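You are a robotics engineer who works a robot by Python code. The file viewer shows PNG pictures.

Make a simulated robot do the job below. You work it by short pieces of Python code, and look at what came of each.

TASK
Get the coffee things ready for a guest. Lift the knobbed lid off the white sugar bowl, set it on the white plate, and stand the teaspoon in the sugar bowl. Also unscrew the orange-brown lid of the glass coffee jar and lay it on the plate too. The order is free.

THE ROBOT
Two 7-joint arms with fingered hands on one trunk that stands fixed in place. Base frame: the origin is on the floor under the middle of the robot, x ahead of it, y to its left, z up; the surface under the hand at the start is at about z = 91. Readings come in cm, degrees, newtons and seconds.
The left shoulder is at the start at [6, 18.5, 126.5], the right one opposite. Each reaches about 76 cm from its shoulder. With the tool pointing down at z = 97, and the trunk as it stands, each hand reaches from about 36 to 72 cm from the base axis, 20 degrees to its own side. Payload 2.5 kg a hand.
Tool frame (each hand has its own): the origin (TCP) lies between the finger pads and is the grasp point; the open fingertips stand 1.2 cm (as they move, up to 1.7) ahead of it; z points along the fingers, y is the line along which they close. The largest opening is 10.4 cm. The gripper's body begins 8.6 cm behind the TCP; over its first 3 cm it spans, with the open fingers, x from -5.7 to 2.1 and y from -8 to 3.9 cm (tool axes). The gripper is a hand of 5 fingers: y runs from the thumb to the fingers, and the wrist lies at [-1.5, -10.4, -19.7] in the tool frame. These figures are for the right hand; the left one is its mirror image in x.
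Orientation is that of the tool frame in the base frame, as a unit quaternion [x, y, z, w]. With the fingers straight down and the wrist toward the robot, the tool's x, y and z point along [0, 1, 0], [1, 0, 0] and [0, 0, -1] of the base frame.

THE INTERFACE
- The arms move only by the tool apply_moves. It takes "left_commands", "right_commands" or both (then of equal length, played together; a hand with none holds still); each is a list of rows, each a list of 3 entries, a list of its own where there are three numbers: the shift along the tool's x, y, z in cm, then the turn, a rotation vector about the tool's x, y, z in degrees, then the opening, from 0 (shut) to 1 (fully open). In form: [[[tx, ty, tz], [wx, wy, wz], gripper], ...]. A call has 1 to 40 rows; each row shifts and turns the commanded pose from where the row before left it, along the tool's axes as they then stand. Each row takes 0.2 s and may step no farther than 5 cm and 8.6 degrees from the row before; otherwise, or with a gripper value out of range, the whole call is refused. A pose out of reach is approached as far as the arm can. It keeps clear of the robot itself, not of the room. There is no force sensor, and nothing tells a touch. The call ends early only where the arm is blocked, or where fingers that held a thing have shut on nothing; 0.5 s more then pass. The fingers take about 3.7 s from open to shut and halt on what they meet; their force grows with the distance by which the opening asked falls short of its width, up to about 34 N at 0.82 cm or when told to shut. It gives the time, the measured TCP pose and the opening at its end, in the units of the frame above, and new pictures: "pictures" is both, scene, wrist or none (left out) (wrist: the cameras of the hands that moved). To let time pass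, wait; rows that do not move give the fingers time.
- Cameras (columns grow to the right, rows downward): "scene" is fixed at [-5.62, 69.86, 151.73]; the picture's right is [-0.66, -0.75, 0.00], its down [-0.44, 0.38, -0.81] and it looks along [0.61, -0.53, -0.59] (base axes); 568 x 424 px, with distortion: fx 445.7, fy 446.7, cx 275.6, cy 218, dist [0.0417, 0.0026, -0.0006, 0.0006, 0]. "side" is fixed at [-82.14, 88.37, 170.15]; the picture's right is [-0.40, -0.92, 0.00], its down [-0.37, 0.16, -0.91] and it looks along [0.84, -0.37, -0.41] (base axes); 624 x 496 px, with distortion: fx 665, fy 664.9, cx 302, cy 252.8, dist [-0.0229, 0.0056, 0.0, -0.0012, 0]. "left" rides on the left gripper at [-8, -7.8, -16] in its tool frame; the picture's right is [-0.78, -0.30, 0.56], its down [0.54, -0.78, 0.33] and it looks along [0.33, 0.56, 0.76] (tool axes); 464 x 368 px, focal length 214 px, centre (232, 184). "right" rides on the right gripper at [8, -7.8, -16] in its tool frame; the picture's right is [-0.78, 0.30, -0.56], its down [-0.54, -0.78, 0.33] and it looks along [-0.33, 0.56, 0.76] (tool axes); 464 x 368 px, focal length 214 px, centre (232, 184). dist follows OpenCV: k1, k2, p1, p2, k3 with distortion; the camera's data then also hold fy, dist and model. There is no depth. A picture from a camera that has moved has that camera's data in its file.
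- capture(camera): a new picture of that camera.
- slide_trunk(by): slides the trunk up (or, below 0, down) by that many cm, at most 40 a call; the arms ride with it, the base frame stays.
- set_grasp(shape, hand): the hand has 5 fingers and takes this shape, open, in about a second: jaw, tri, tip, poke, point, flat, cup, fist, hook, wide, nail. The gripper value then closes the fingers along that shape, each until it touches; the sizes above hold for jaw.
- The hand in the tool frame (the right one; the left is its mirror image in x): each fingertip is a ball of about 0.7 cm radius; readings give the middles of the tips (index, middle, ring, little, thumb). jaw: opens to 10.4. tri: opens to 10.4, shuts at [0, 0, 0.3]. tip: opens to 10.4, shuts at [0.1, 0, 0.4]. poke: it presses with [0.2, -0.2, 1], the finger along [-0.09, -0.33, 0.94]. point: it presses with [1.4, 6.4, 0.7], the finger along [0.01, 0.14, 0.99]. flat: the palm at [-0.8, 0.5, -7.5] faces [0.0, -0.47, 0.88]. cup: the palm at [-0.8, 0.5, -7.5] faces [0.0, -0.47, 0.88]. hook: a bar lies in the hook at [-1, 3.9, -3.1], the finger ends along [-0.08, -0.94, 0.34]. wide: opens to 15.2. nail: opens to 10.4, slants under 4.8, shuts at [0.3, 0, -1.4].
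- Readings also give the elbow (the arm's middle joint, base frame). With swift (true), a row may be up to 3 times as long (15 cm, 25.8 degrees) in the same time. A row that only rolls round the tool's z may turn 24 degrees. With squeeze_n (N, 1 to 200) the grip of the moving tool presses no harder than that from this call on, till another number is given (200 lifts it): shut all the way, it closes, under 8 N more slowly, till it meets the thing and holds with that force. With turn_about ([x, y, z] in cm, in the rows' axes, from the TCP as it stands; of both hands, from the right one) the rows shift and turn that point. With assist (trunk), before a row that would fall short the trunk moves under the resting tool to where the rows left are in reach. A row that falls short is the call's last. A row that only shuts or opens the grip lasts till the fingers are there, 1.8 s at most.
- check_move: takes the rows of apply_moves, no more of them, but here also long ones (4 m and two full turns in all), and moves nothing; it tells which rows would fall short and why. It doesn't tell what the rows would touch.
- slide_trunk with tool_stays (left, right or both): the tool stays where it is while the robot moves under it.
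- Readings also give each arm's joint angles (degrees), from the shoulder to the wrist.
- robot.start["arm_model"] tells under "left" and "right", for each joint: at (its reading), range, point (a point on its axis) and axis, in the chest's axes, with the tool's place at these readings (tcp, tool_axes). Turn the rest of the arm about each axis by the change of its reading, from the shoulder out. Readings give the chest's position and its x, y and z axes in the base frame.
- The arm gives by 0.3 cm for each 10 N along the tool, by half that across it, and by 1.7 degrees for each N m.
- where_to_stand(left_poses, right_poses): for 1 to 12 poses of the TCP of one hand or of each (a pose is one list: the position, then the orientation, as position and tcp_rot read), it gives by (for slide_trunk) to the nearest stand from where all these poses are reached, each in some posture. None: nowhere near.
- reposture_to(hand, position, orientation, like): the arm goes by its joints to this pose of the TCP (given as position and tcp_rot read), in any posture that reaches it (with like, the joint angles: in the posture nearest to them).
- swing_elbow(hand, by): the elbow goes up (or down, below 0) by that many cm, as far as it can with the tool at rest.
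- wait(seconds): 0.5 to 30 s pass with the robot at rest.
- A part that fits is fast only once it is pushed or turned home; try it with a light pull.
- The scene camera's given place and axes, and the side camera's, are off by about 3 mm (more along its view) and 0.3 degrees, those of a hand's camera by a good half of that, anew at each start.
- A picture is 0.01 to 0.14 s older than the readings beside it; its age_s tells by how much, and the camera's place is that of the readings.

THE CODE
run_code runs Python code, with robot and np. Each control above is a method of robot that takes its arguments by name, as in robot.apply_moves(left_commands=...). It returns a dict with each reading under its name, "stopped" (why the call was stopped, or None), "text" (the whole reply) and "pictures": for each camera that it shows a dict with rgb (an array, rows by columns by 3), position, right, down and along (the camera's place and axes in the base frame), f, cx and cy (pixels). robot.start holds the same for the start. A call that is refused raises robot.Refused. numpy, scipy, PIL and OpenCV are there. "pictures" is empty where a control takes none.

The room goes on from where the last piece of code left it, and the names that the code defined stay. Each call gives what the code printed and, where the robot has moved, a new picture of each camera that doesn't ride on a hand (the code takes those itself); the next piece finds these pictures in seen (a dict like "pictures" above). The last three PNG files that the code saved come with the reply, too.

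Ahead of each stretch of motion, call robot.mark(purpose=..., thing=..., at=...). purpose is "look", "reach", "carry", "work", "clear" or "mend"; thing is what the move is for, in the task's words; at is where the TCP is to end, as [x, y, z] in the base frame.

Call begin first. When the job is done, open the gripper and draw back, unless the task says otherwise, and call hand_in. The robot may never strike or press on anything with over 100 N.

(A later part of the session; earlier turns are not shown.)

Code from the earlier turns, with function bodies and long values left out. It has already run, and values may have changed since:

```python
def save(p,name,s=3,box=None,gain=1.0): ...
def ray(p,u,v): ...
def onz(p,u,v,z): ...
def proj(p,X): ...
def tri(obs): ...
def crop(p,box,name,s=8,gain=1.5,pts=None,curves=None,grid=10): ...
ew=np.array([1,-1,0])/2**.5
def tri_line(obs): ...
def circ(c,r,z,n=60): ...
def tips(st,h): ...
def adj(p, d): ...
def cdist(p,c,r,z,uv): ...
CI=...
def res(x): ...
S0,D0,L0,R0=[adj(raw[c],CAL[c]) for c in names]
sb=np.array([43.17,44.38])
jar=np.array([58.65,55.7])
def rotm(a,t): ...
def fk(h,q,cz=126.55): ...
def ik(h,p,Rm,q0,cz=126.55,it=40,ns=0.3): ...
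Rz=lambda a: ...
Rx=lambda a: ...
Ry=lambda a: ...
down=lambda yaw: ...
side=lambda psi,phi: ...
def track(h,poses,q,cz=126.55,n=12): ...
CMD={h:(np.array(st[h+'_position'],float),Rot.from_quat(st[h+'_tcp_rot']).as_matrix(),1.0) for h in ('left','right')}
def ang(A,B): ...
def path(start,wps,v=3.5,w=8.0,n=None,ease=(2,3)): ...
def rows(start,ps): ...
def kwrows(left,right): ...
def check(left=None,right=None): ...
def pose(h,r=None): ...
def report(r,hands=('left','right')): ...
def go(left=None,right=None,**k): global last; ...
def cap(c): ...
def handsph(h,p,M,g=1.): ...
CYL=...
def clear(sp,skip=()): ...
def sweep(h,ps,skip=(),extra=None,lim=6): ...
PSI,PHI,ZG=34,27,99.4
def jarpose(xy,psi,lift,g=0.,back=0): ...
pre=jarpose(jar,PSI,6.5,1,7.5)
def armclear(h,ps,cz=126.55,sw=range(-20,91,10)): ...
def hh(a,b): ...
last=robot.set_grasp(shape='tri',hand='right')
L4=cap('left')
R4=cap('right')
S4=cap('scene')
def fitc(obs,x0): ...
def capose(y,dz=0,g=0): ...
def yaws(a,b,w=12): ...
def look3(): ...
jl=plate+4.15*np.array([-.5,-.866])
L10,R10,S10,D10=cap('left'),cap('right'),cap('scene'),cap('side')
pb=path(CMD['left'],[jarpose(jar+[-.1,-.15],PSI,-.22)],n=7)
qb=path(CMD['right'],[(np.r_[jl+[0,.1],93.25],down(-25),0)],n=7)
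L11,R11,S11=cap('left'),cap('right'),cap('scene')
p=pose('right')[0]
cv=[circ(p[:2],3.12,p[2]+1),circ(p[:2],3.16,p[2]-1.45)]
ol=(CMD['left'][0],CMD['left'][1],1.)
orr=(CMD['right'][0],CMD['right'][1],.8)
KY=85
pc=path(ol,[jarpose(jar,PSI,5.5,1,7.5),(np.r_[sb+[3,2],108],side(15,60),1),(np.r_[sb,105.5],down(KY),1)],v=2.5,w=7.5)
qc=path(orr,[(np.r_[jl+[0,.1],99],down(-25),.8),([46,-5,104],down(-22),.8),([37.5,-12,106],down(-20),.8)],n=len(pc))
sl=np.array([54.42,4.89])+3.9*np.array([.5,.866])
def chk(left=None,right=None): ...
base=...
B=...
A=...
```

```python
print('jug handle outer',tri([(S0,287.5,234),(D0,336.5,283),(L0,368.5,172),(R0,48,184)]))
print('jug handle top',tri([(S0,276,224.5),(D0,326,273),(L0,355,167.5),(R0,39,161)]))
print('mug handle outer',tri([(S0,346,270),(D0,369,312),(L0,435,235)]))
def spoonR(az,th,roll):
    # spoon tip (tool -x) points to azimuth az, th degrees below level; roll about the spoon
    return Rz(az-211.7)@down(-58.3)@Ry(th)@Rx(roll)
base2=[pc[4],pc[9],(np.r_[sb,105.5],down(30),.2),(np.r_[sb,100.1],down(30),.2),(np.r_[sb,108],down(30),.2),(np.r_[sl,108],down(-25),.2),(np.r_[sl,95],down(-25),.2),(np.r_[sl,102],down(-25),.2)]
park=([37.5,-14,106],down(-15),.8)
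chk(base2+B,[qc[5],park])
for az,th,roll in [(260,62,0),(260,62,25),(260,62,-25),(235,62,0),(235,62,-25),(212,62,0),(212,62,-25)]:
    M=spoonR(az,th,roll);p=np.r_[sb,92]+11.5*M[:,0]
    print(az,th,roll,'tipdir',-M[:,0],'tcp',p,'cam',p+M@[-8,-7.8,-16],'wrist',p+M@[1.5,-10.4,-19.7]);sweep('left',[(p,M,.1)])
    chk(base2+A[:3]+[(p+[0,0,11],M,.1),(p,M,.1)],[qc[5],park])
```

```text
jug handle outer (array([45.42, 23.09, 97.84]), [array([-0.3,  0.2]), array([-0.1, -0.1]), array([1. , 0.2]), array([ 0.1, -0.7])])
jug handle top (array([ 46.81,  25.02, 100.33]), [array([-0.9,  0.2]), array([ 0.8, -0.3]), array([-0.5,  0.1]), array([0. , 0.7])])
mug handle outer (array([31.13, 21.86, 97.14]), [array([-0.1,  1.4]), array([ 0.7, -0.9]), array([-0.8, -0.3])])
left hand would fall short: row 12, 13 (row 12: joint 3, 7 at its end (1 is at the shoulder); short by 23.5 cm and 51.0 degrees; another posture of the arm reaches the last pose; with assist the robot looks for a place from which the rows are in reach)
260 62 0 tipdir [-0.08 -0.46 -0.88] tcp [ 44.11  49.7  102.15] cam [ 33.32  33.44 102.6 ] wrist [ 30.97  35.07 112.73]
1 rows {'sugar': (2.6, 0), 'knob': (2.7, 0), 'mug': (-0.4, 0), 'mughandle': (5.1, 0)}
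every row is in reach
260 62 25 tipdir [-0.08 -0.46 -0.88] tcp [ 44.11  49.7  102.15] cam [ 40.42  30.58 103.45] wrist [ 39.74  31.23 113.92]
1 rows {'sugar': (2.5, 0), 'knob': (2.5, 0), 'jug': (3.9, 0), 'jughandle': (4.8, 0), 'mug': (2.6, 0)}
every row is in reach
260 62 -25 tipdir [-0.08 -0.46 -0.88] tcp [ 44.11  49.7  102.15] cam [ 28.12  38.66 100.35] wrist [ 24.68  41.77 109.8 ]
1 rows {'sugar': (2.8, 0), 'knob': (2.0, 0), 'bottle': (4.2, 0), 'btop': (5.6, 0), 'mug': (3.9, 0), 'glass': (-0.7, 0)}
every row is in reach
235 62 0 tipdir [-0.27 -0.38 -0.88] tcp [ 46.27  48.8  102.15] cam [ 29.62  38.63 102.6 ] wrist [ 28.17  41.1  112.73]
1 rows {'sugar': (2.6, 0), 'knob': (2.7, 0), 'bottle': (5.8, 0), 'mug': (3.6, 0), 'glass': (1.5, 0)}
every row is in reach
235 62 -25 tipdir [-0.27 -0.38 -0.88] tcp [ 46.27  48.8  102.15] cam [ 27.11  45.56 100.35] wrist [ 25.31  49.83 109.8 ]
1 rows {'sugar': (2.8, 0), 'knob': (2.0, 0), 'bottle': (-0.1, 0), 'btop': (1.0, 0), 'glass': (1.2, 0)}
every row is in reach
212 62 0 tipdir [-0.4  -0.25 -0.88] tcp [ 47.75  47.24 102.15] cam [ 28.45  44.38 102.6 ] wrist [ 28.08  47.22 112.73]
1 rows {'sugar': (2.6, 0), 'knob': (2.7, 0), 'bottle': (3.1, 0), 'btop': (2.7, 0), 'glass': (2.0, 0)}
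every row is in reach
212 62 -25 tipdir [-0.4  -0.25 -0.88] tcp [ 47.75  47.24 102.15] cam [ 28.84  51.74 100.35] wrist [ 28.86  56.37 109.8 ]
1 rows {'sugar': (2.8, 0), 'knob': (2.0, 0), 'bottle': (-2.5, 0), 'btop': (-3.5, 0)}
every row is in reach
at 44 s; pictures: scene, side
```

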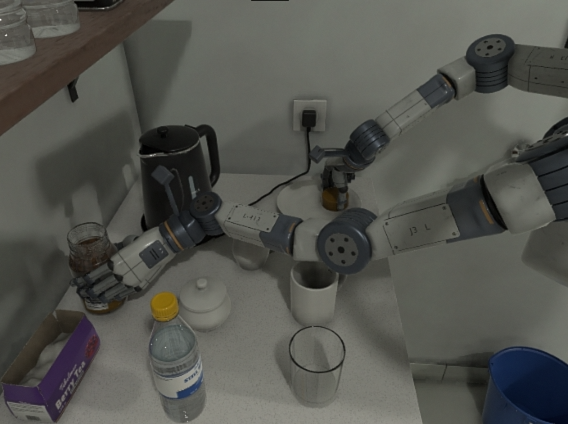

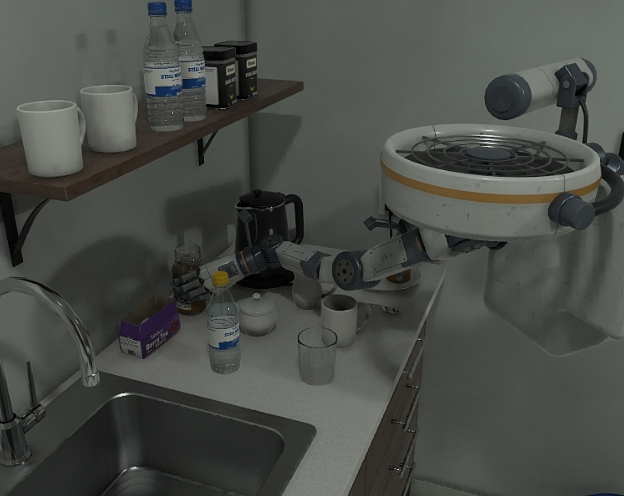

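```python
CYL['jughandle']=(46.6,24.7,1.2,100.6);CYL['jughandle2']=(45.7,23.4,.9,99.6);CYL['mughandle']=(31.3,23.3,2,99.8)
KY=35
pc=path(ol,[jarpose(jar,PSI,5.5,1,7.5),(np.r_[sb+[3.5,2],108],side(-10,62),1),(np.r_[sb,105.5],down(KY),.7)],v=2.5,w=7.8)
qc=path(orr,[(np.r_[jl+[0,.1],99],down(-25),.8),([46,-5,104],down(-22),.8),park],n=len(pc))
sweep('left',pc);armclear('left',pc)
c=robot.check_move(**kwrows([ol]+pc,[orr]+qc))['text'];print(c)
if c.startswith('every'):
    robot.mark(purpose='clear',thing='glass coffee jar and its lid',at=pre[0].round(1).tolist())
    r=go([ol],[orr])
    robot.mark(purpose='reach',thing='knobbed lid of the sugar bowl',at=[43.2,44.4,100.1])
    r=go(pc,qc)
    L12,S12,D12=cap('left'),cap('scene'),cap('side')
    cv=[circ(sb,3.9,97.5),circ(sb,.87,99.9,16)]
    crop(L12,(0,0,464,368),'a.png',3,gain=1.2,curves=cv,grid=20)
    crop(L12,(225,190,325,290),'b.png',10,gain=1.2,curves=cv)
```

```text
21 rows {'sugar': (2.6, 0), 'knob': (3.1, 3), 'bottle': (5.4, 9), 'btop': (5.9, 12), 'jug': (2.6, 0), 'wall': (4.2, 0), 'counter': (4.9, 0), 'tea': (1.5, 1)}
arm {'sugar': (6.5, 0, 30), 'knob': (6.6, 0, 60), 'jug': (3.0, 0, -20), 'mug': (2.4, 3, 0), 'mughandle': (3.2, 4, -10), 'glass': (2.7, 5, 30)}
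every row is in reach
left fingertips at the last pose, as now bent (base frame): [[47.0, 46.4, 105.1], [45.9, 47.7, 105.1], [44.8, 49.0, 105.5], [44.0, 50.1, 106.7], [39.9, 42.1, 105.2]]
right fingertips at the last pose, as now bent (base frame): [[41.4, -14.0, 105.6], [41.0, -15.7, 105.6], [36.5, -16.2, 112.5], [36.1, -17.3, 113.0], [34.3, -13.0, 105.7]]
t 45.3 stopped None chest [-0.04, -0.02, 126.57]
left [59.28 56.25 99.15] off [-0.02  0.2  -0.03] rot off [-0.03  0.03  0.1 ] w 10.1 
   q [47.6, 21.8, 1.7, 34.9, -54.4, -56.2, 154.5] elbow [26.02, 28.76, 111.19] 
   tips [[-0.61, 5.69, 0.33], [1.09, 5.91, 0.37], [2.8, 6.07, 0.07], [4.35, 5.5, -1.81], [0.02, -5.97, 0.21]]
right [52.31  1.71 93.24] off [ 0.09  0.23 -0.01] rot off [0.13 0.22 0.09] w 8.49 
   q [88.9, -0.4, -119.0, 72.5, -120.7, 71.4, -68.0] elbow [33.06, -16.92, 124.95] 
   tips [[0.94, 4.83, 0.37], [-0.91, 4.87, 0.36], [-2.46, -0.68, -5.62], [-3.74, -0.76, -6.17], [-0.06, -4.91, 0.3]]
t 50.0 stopped None chest [0.05, 0.06, 126.6]
left [ 43.15  44.4  105.61] off [-0.02  0.02  0.11] rot off [ 0.11  0.2  -0.28] w 7.26 
   q [14.9, 49.8, 15.3, 106.4, 31.5, -96.1, 30.0] elbow [12.06, 39.62, 110.17] 
   tips [[-0.63, 4.19, 0.42], [1.1, 4.15, 0.36], [2.78, 4.41, -0.03], [4.33, 4.65, -1.38], [-0.07, -4.08, 0.39]]
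right [ 37.63 -14.   105.99] off [ 0.13  0.   -0.01] rot off [ 0.14 -0.18  0.05] w 8.49 
   q [116.7, 47.1, -120.6, 140.0, -122.7, 81.1, -68.0] elbow [24.15, -37.1, 134.45] 
   tips [[0.94, 4.83, 0.37], [-0.91, 4.87, 0.36], [-2.51, -0.69, -5.47], [-3.74, -0.76, -6.17], [-0.06, -4.91, 0.3]]
at 50 s; pictures: scene, side, a.png, b.png
```

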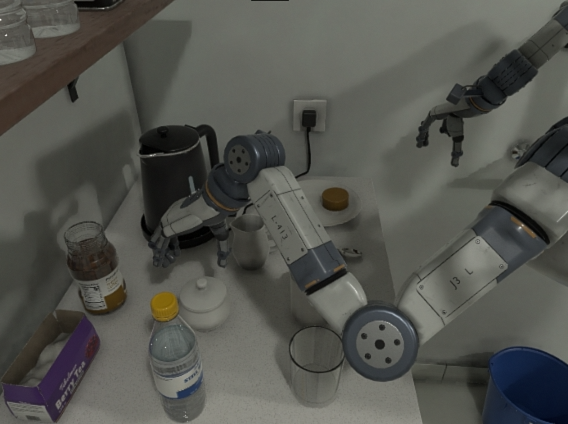

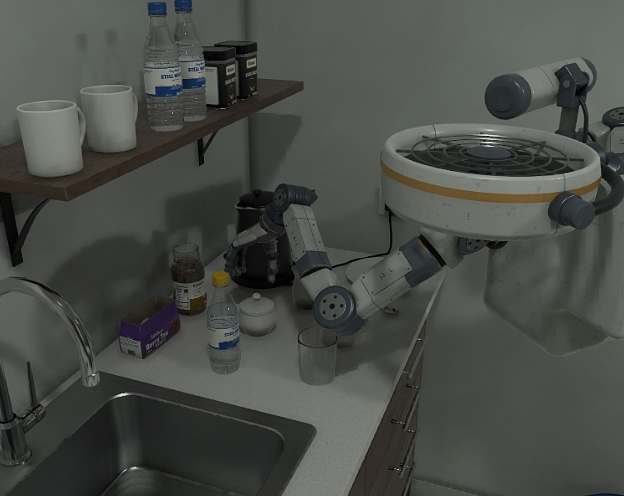

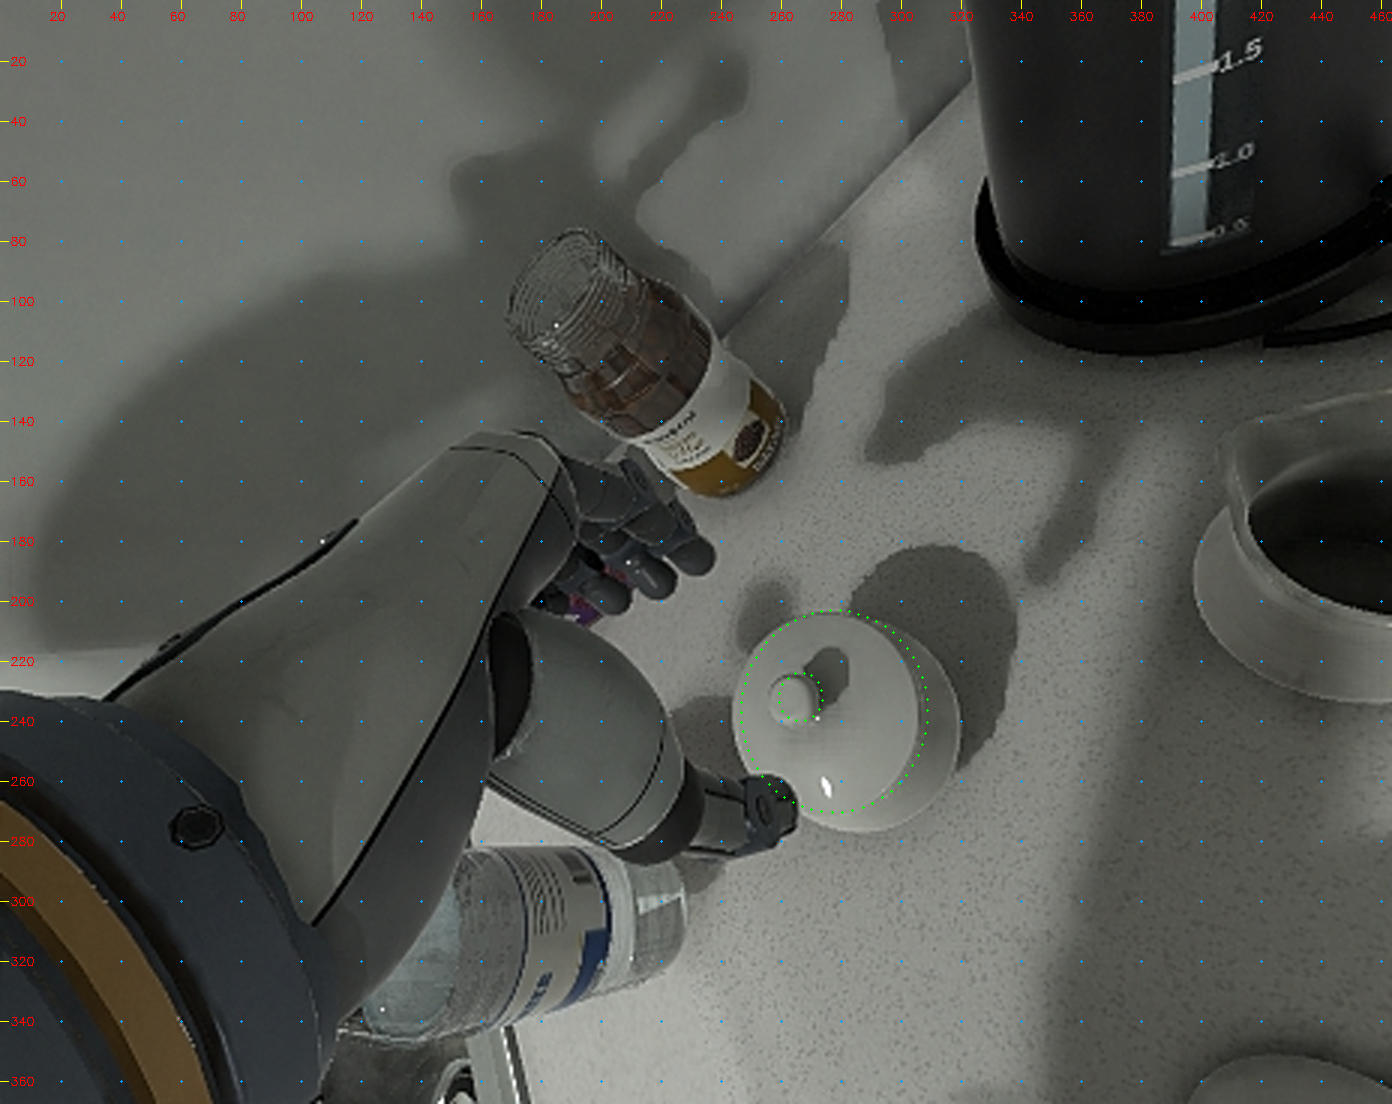

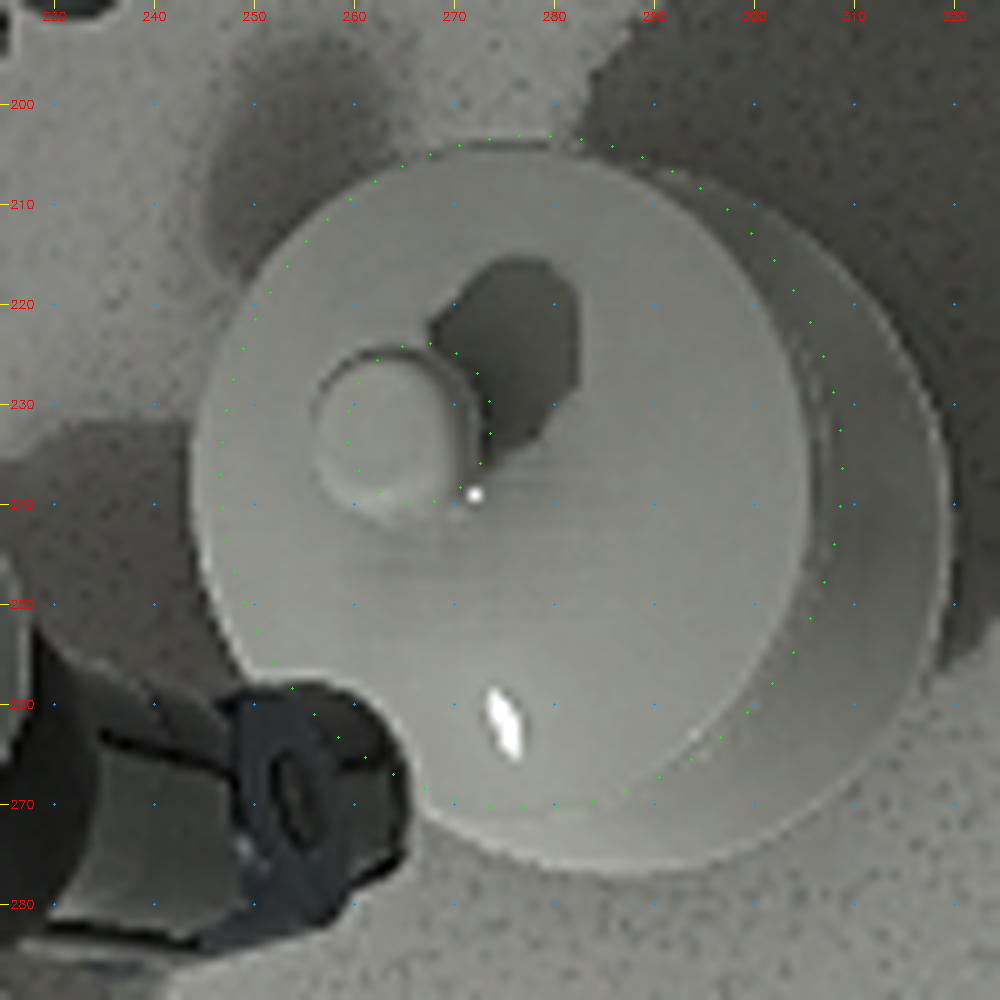

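```python
print(tri([(S0,201.5,283.3),(D0,256.2,295.7),(L0,279.8,229.3),(L12,264,233)]))
print(tri([(S12,201.5,283.3),(L12,264,233)]),onz(L12,264,233,99.9))
fitc([(S0,CI['slid'][0]['S']),(D0,CI['slid'][0]['D']),(L0,CI['slid'][0]['L']),(L12,[(243.7,237),(275,204.5),(305.8,238),(294,263.3),(252,215.5),(248.5,255),(297,214)])],[43.2,44.4,3.9,97.5])
jlp=fitc([(S12,[(322,194),(335,187.7),(348.5,195.5)])],[52.3,1.6,3.12,94.5]) if 0 else None
crop(L12,(170,150,300,300),'a.png',7,gain=1.5,pts=tips(last,'left'))
crop(S12,(130,220,260,340),'b.png',9,pts=tips(last,'left'),curves=[circ(sb,.87,99.9,16),circ(sb,1.5,98.5,24)])
crop(S12,(290,170,380,235),'c.png',10,curves=[circ((52.3,1.7),3.12,94.5),circ((54.42,4.89),9.87,93.15)])
```

```text
(array([ 43.04,  44.43, 100.06]), [array([-0.1, -0.4]), array([-0.1, -0.1]), array([-0.1,  0.7]), array([ 1.1, -0.4])])
(array([ 42.95,  44.5 , 100.11]), [array([-0.2, -0.1]), array([0.2, 0.3])]) [43.   44.63 99.9 ]
[43.03 44.5   3.87 97.71] [ 0.08 -0.03 -0.08 -0.09  0.09  0.06 -0.12 -0.19 -0.08 -0.23 -0.03  0.21  0.01  0.07 -0.16  0.08  0.1   0.11 -0.06 -0.1   0.09]
at 50 s; pictures: a.png, b.png, c.png
```

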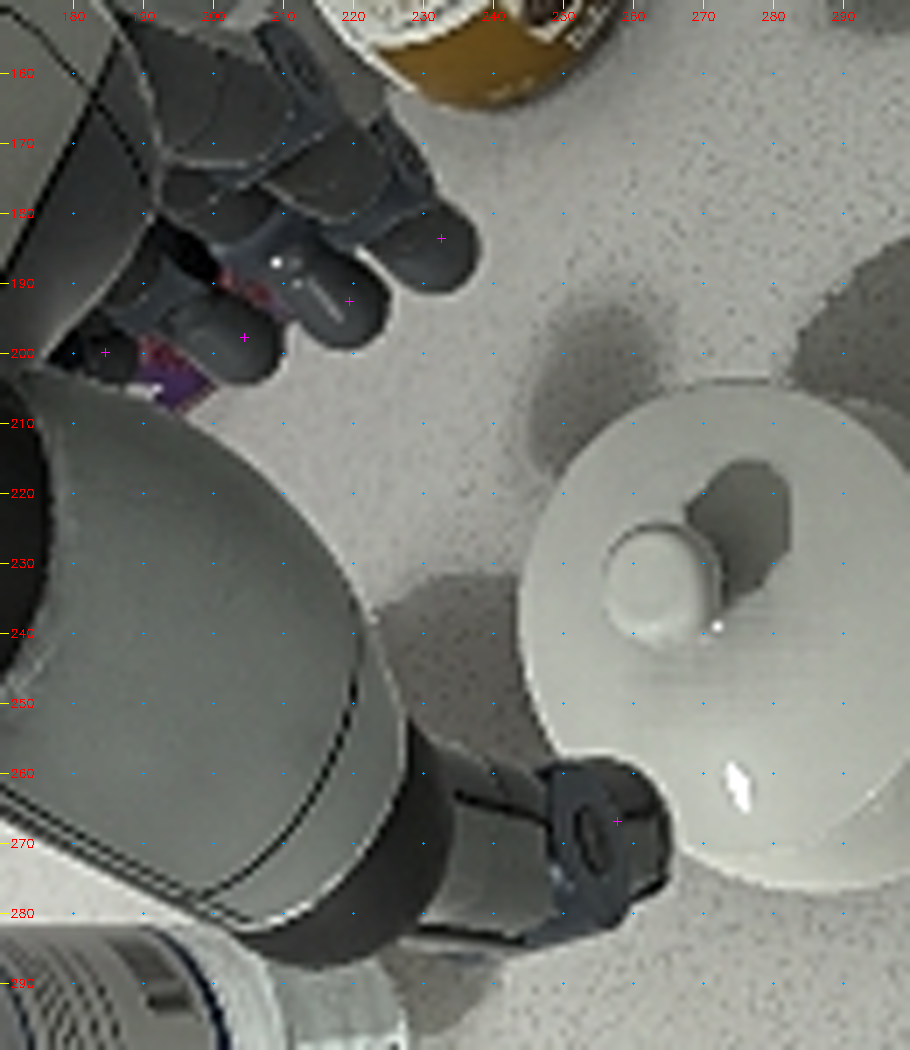

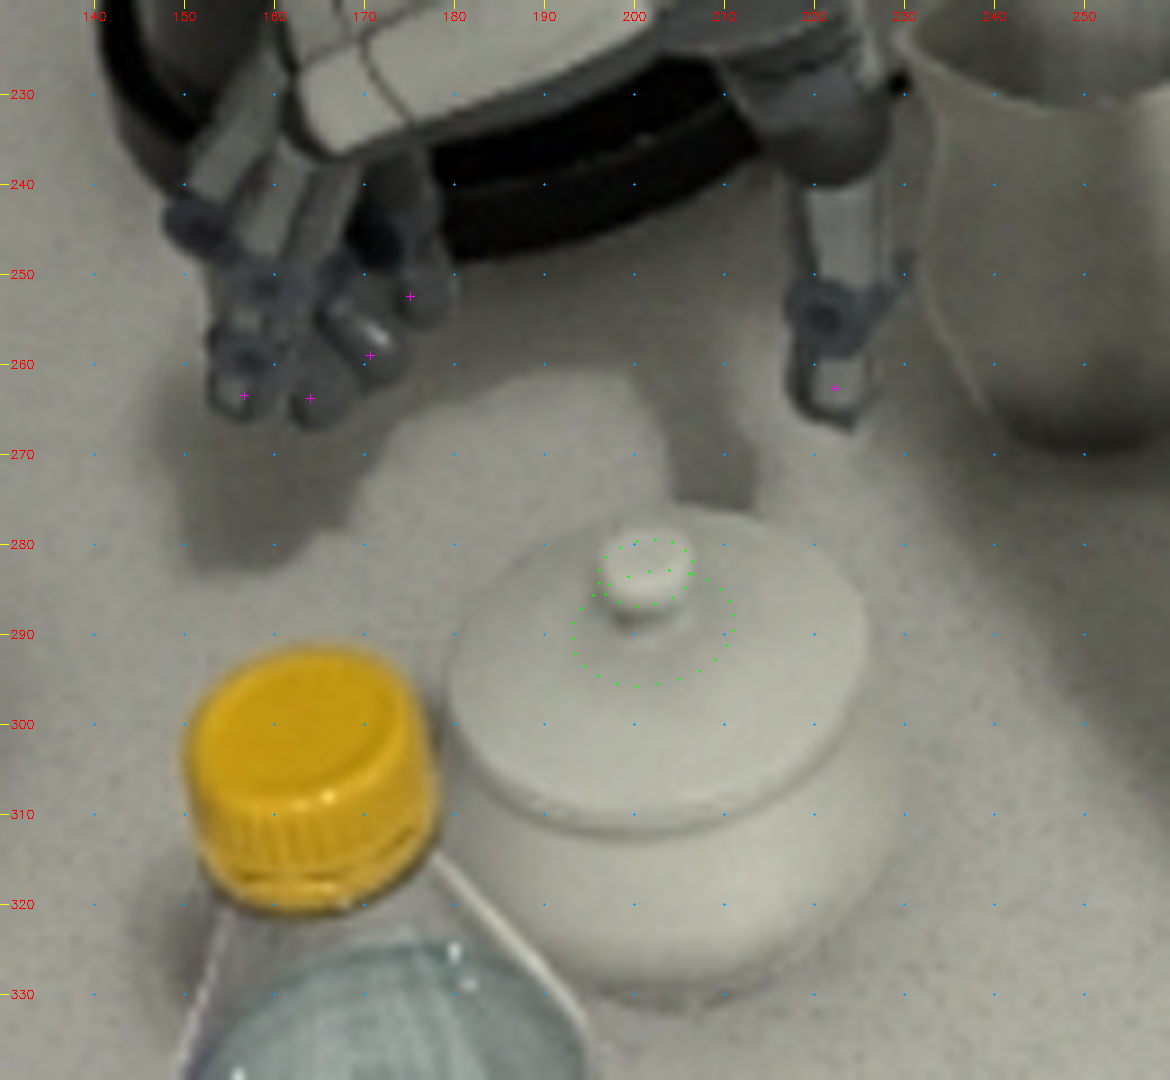

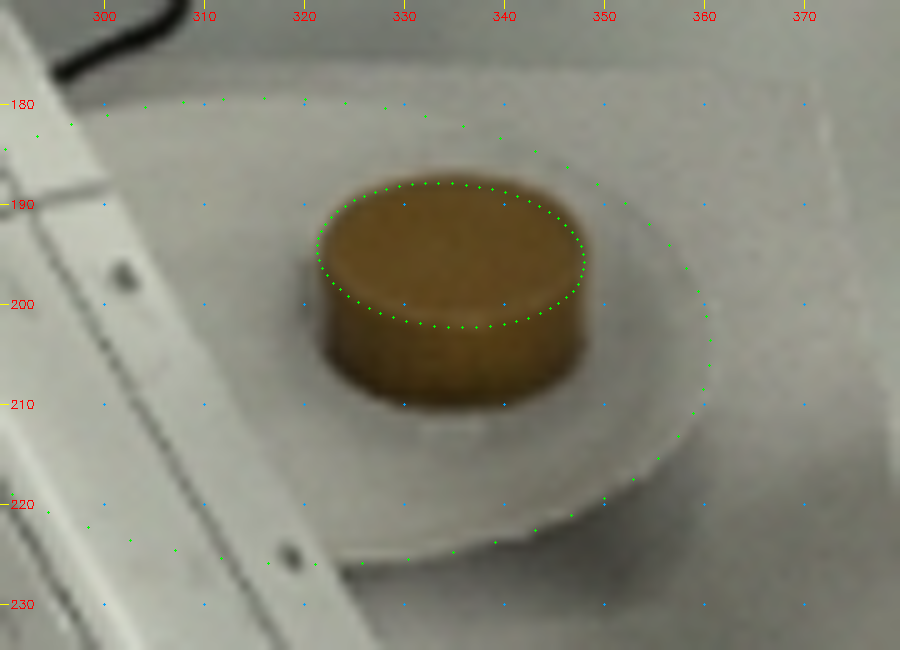

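```python
sb=np.array([43.06,44.44])
robot.mark(purpose='reach',thing='knobbed lid of the sugar bowl',at=[43.1,44.4,100.25])
last=robot.set_grasp(shape='tri',hand='left');print(last['left_grip_width'])
CMD['left']=(CMD['left'][0],CMD['left'][1],1.)
kp=np.r_[sb,100.25]
pd=path(CMD['left'],[(kp,down(KY),.45)],v=1.1,ease=(1,3))
r=go(left=pd)
L13=cap('left')
print(onz(L13,232,220,100))
crop(L13,(190,170,290,270),'a.png',9,gain=1.3,pts=np.r_[tips(last,'left'),[pose('left')[0]-[0,0,.25]]],curves=[circ(sb,.9,100.05,16)])
crop(cap('scene'),(160,240,250,330),'b.png',9,pts=tips(last,'left'))
```

```text
9.52
t 52.8 stopped None chest [0.05, 0.06, 126.6]
left [ 43.11  44.43 100.17] off [ 0.05 -0.01 -0.08] rot off [ 0.    0.26 -0.03] w 4.39 
   q [7.0, 46.5, 15.5, 105.0, 28.2, -87.2, 30.8] elbow [10.34, 38.5, 108.84] 
   tips [[-0.77, 2.68, 0.42], [0.92, 2.75, 0.22], [2.48, -0.6, -5.71], [3.64, -0.75, -6.29], [-0.05, -2.55, 0.19]]
right [ 37.65 -13.98 105.99] off [ 0.15  0.02 -0.01] rot off [ 0.14 -0.18  0.05] w 8.49 
   q [116.7, 47.1, -120.6, 140.0, -122.6, 81.1, -68.0] elbow [24.15, -37.1, 134.45] 
   tips [[0.94, 4.83, 0.37], [-0.91, 4.87, 0.36], [-2.51, -0.69, -5.47], [-3.74, -0.76, -6.17], [-0.06, -4.91, 0.3]]
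[ 43.32  45.37 100.  ]
at 53 s; pictures: scene, side, a.png, b.png
```

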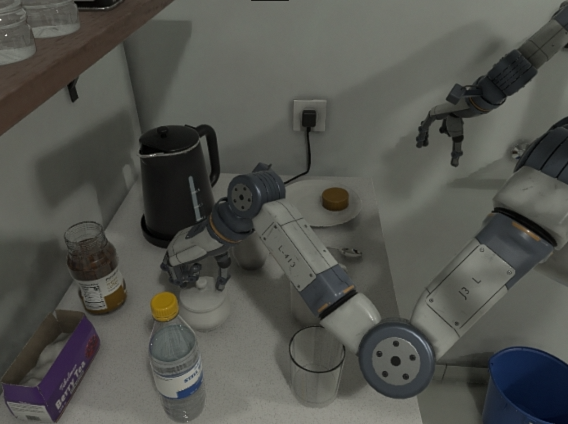

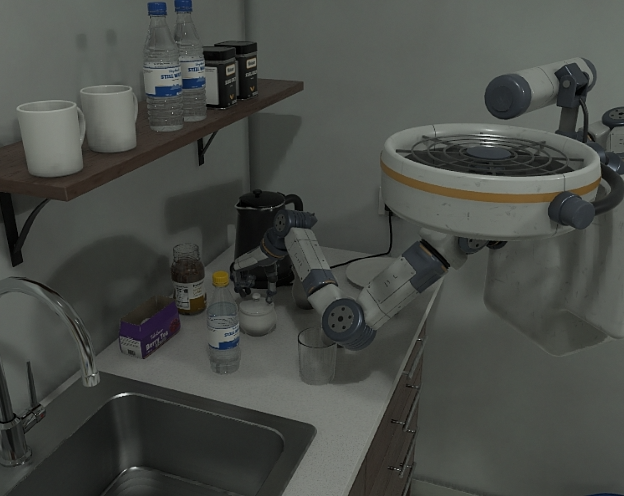

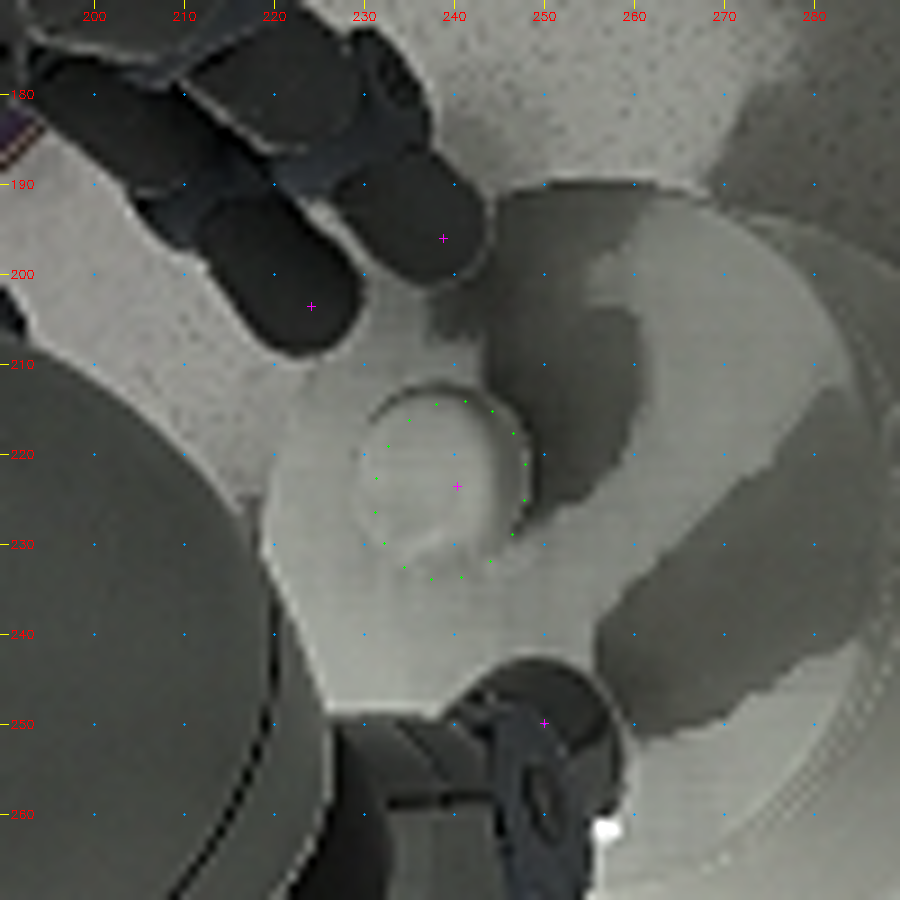

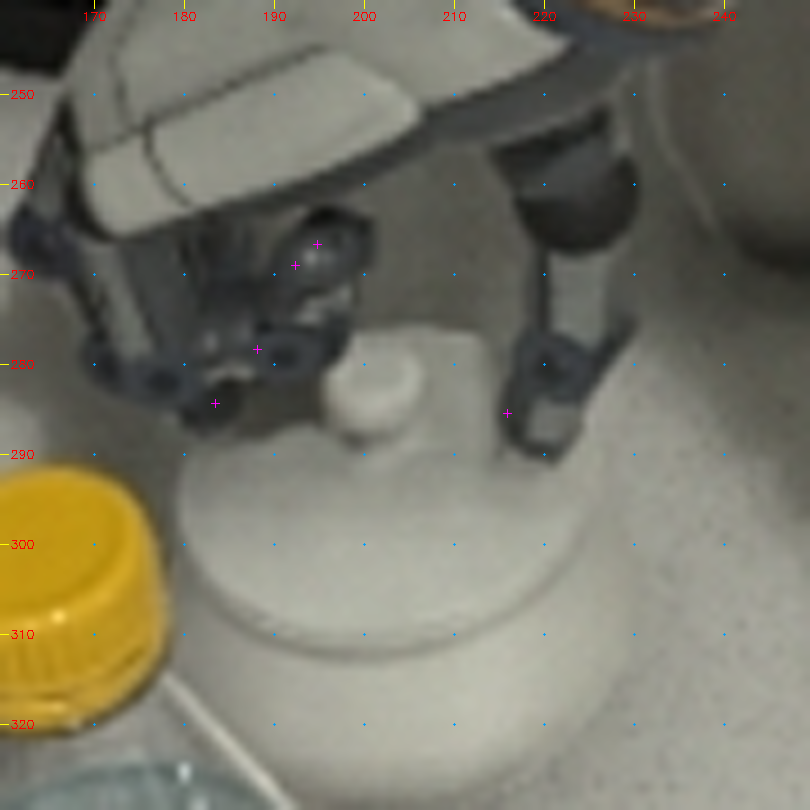

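```python
r=go(left=[(kp,down(KY),0.)],squeeze_n=10)
T=np.array(r['left_fingertips'])
if T[0,1]-T[4,1]>2.2 and T[0,1]-T[4,1]<3.4:
    robot.mark(purpose='carry',thing='knobbed lid of the sugar bowl',at=[float(sl[0]),float(sl[1]),95.5])
    r=go(left=path(CMD['left'],[(kp+[0,0,5],down(KY),0)],v=1.2,ease=(2,1)))
L14=cap('left');S14=cap('scene');D14=cap('side')
p=pose('left')[0];cv=[circ(p[:2],3.88,p[2]-2.55),circ(sb,3.7,97.2)]
crop(L14,(190,170,340,290),'a.png',7,gain=1.3,pts=tips(last,'left'),curves=cv[:1])
crop(S14,(160,225,250,335),'b.png',9,curves=cv)
crop(D14,(225,260,295,340),'c.png',12,curves=cv)
```

```text
t 54.7 stopped None chest [0.05, 0.06, 126.6]
left [ 43.12  44.43 100.22] off [ 0.06 -0.01 -0.03] rot off [-0.05  0.15 -0.03] w 0.94 
   q [7.0, 46.5, 15.5, 105.0, 28.2, -87.2, 30.8] elbow [10.34, 38.5, 108.84] 
   tips [[-0.82, 1.13, 0.53], [0.94, 1.24, 0.39], [2.48, -0.7, -6.01], [3.63, -0.66, -6.53], [0.01, -1.6, 0.31]]
right [ 37.65 -13.98 105.99] off [ 0.15  0.02 -0.01] rot off [ 0.14 -0.18  0.05] w 8.49 
   q [116.7, 47.1, -120.6, 140.0, -122.6, 81.1, -68.0] elbow [24.15, -37.1, 134.45] 
   tips [[0.94, 4.83, 0.37], [-0.91, 4.87, 0.36], [-2.51, -0.69, -5.47], [-3.74, -0.76, -6.17], [-0.06, -4.91, 0.3]]
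t 56.2 stopped None chest [0.05, 0.06, 126.6]
left [ 43.05  44.53 105.16] off [-0.01  0.09 -0.09] rot off [-0.05  0.15 -0.03] w 0.91 
   q [13.8, 50.4, 15.3, 106.2, 32.0, -95.0, 30.6] elbow [11.85, 39.69, 110.97] 
   tips [[-0.97, 1.04, 0.49], [0.94, 1.24, 0.39], [2.49, -0.39, -6.56], [3.76, -0.52, -7.0], [0.01, -1.6, 0.31]]
right [ 37.65 -13.98 105.99] off [ 0.15  0.02 -0.01] rot off [ 0.14 -0.18  0.05] w 8.49 
   q [116.7, 47.1, -120.6, 140.0, -122.6, 81.1, -68.0] elbow [24.15, -37.1, 134.45] 
   tips [[0.94, 4.83, 0.37], [-0.91, 4.87, 0.36], [-2.51, -0.69, -5.47], [-3.74, -0.76, -6.17], [-0.06, -4.91, 0.3]]
at 56 s; pictures: scene, side, a.png, b.png, c.png
```

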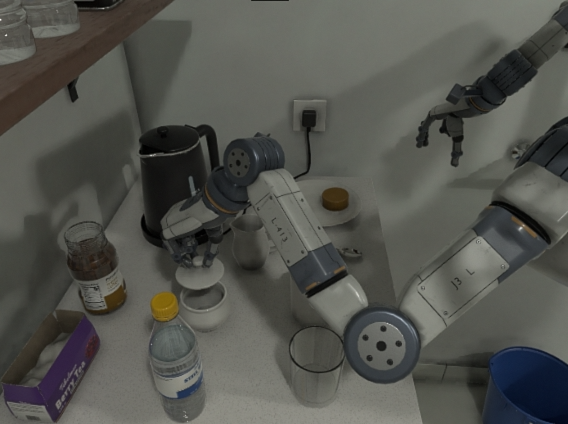

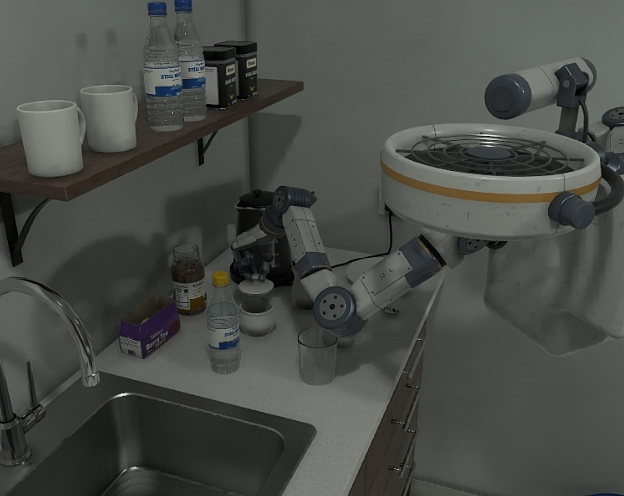

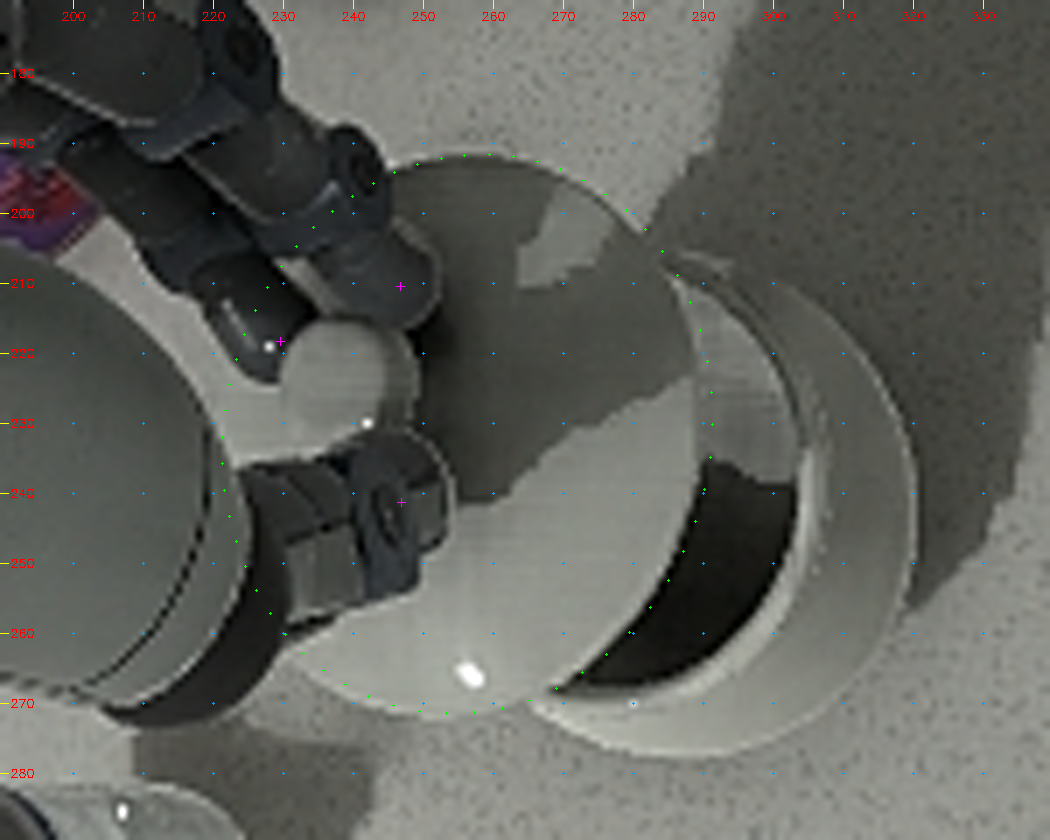

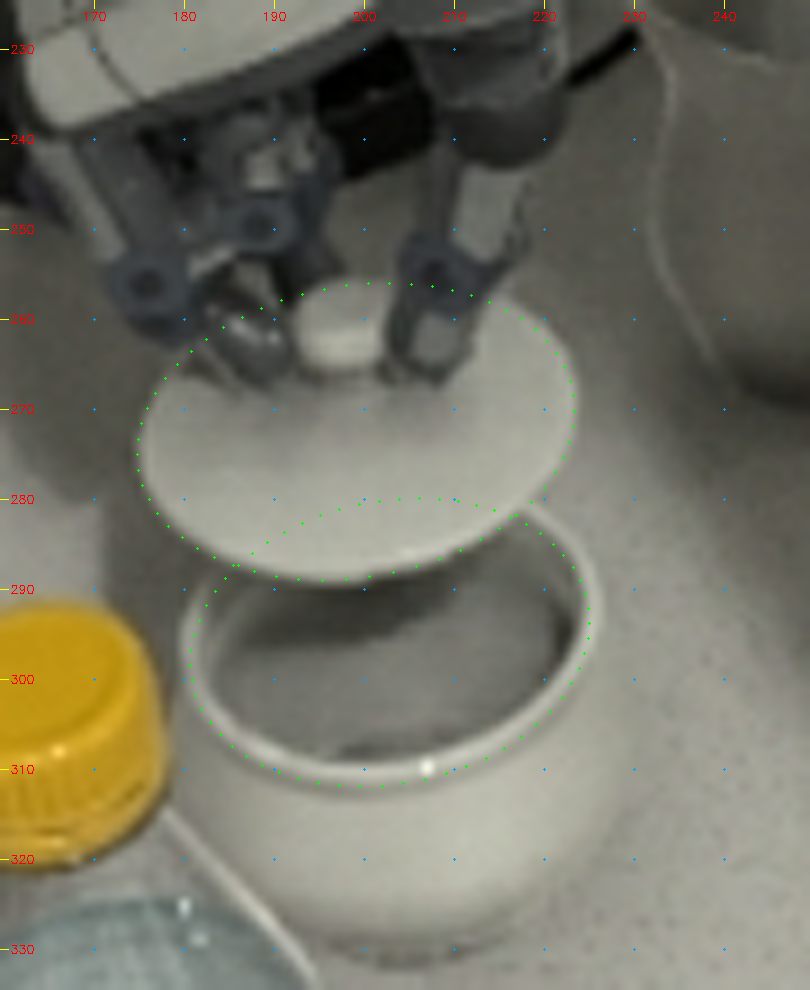

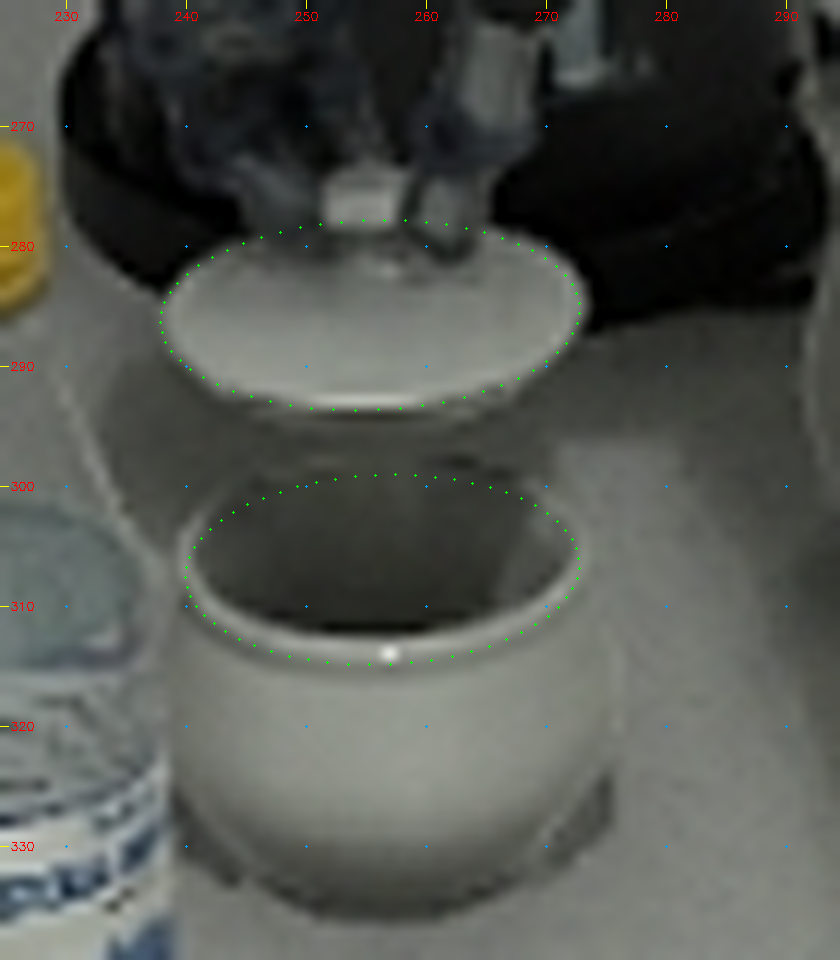

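```python
p=pose('left')[0]
for dz in (2.55,3.1,3.3,3.5): print(dz,proj(D14,circ(p[:2],3.88 if dz<3 else 3.3,p[2]-dz))[:,1].max())
sl=np.array([56.45,8.2])
pe=path(CMD['left'],[([45,39,108.5],down(27),0),([52.5,19,108],down(-15),0),(np.r_[sl+[-.3,1],102],down(-33),0),(np.r_[sl,97.3],down(-35),0)],v=3,w=6,ease=(2,4))
LS=np.array([[3.2*np.cos(a),3.2*np.sin(a),2.7,.7] for a in np.linspace(0,6.28,12)])
sweep('left',[(a,b,.15) for a,b,c in pe],extra=LS,skip=('knob',));armclear('left',pe)
c=robot.check_move(**kwrows(pe,None))['text'];print(c)
if c.startswith('every'):
    r=go(left=pe)
    L15=cap('left');S15=cap('scene');D15=cap('side');R15=cap('right')
    p=pose('left')[0];cv=[circ(p[:2],3.88,p[2]-2.55),circ((52.4,1.65),3.12,94.6),circ((54.42,4.89),9.87,93.15)]
    crop(L15,(120,100,464,368),'a.png',4,gain=1.3,curves=cv)
    crop(S15,(260,150,380,270),'b.png',8,curves=cv)
    crop(S15,(165,265,245,340),'c.png',10,gain=1.8)
```

```text
2.55 293.6973560828045
3.1 294.69227022419403
3.3 295.5022450140905
3.5 296.3113005521274
18 rows {'sugar': (4.4, 0), 'jug': (3.4, 8), 'jughandle': (4.2, 8), 'kettle': (5.5, 8), 'plate': (0.7, 17), 'jughandle2': (5.3, 8), 'counter': (2.9, 17)}
arm {'mug': (4.0, 5, 0), 'mughandle': (4.3, 4, -10), 'glass': (2.9, 0, 10)}
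every row is in reach
left fingertips at the last pose, as now bent (base frame): [[56.6, 6.9, 96.8], [57.9, 8.3, 96.9], [57.5, 10.5, 103.9], [58.1, 11.6, 104.3], [55.1, 9.2, 97.0]]
t 60.2 stopped None chest [0.06, 0.06, 126.6]
left [56.34  8.18 97.3 ] off [-0.11 -0.02  0.  ] rot off [0.05 0.15 0.03] w 0.87 
   q [45.8, 17.4, -31.4, 77.2, 41.4, -73.6, -8.3] elbow [25.95, 25.75, 109.63] 
   tips [[-0.97, 1.04, 0.49], [0.94, 1.24, 0.39], [2.49, -0.39, -6.56], [3.76, -0.52, -7.0], [-0.07, -1.6, 0.28]]
right [ 37.65 -13.98 105.99] off [ 0.15  0.02 -0.01] rot off [ 0.14 -0.18  0.05] w 8.49 
   q [116.7, 47.1, -120.6, 140.0, -122.6, 81.1, -68.0] elbow [24.15, -37.1, 134.45] 
   tips [[0.94, 4.83, 0.37], [-0.91, 4.87, 0.36], [-2.51, -0.69, -5.47], [-3.74, -0.76, -6.17], [-0.06, -4.91, 0.3]]
at 60 s; pictures: scene, side, a.png, b.png, c.png
```

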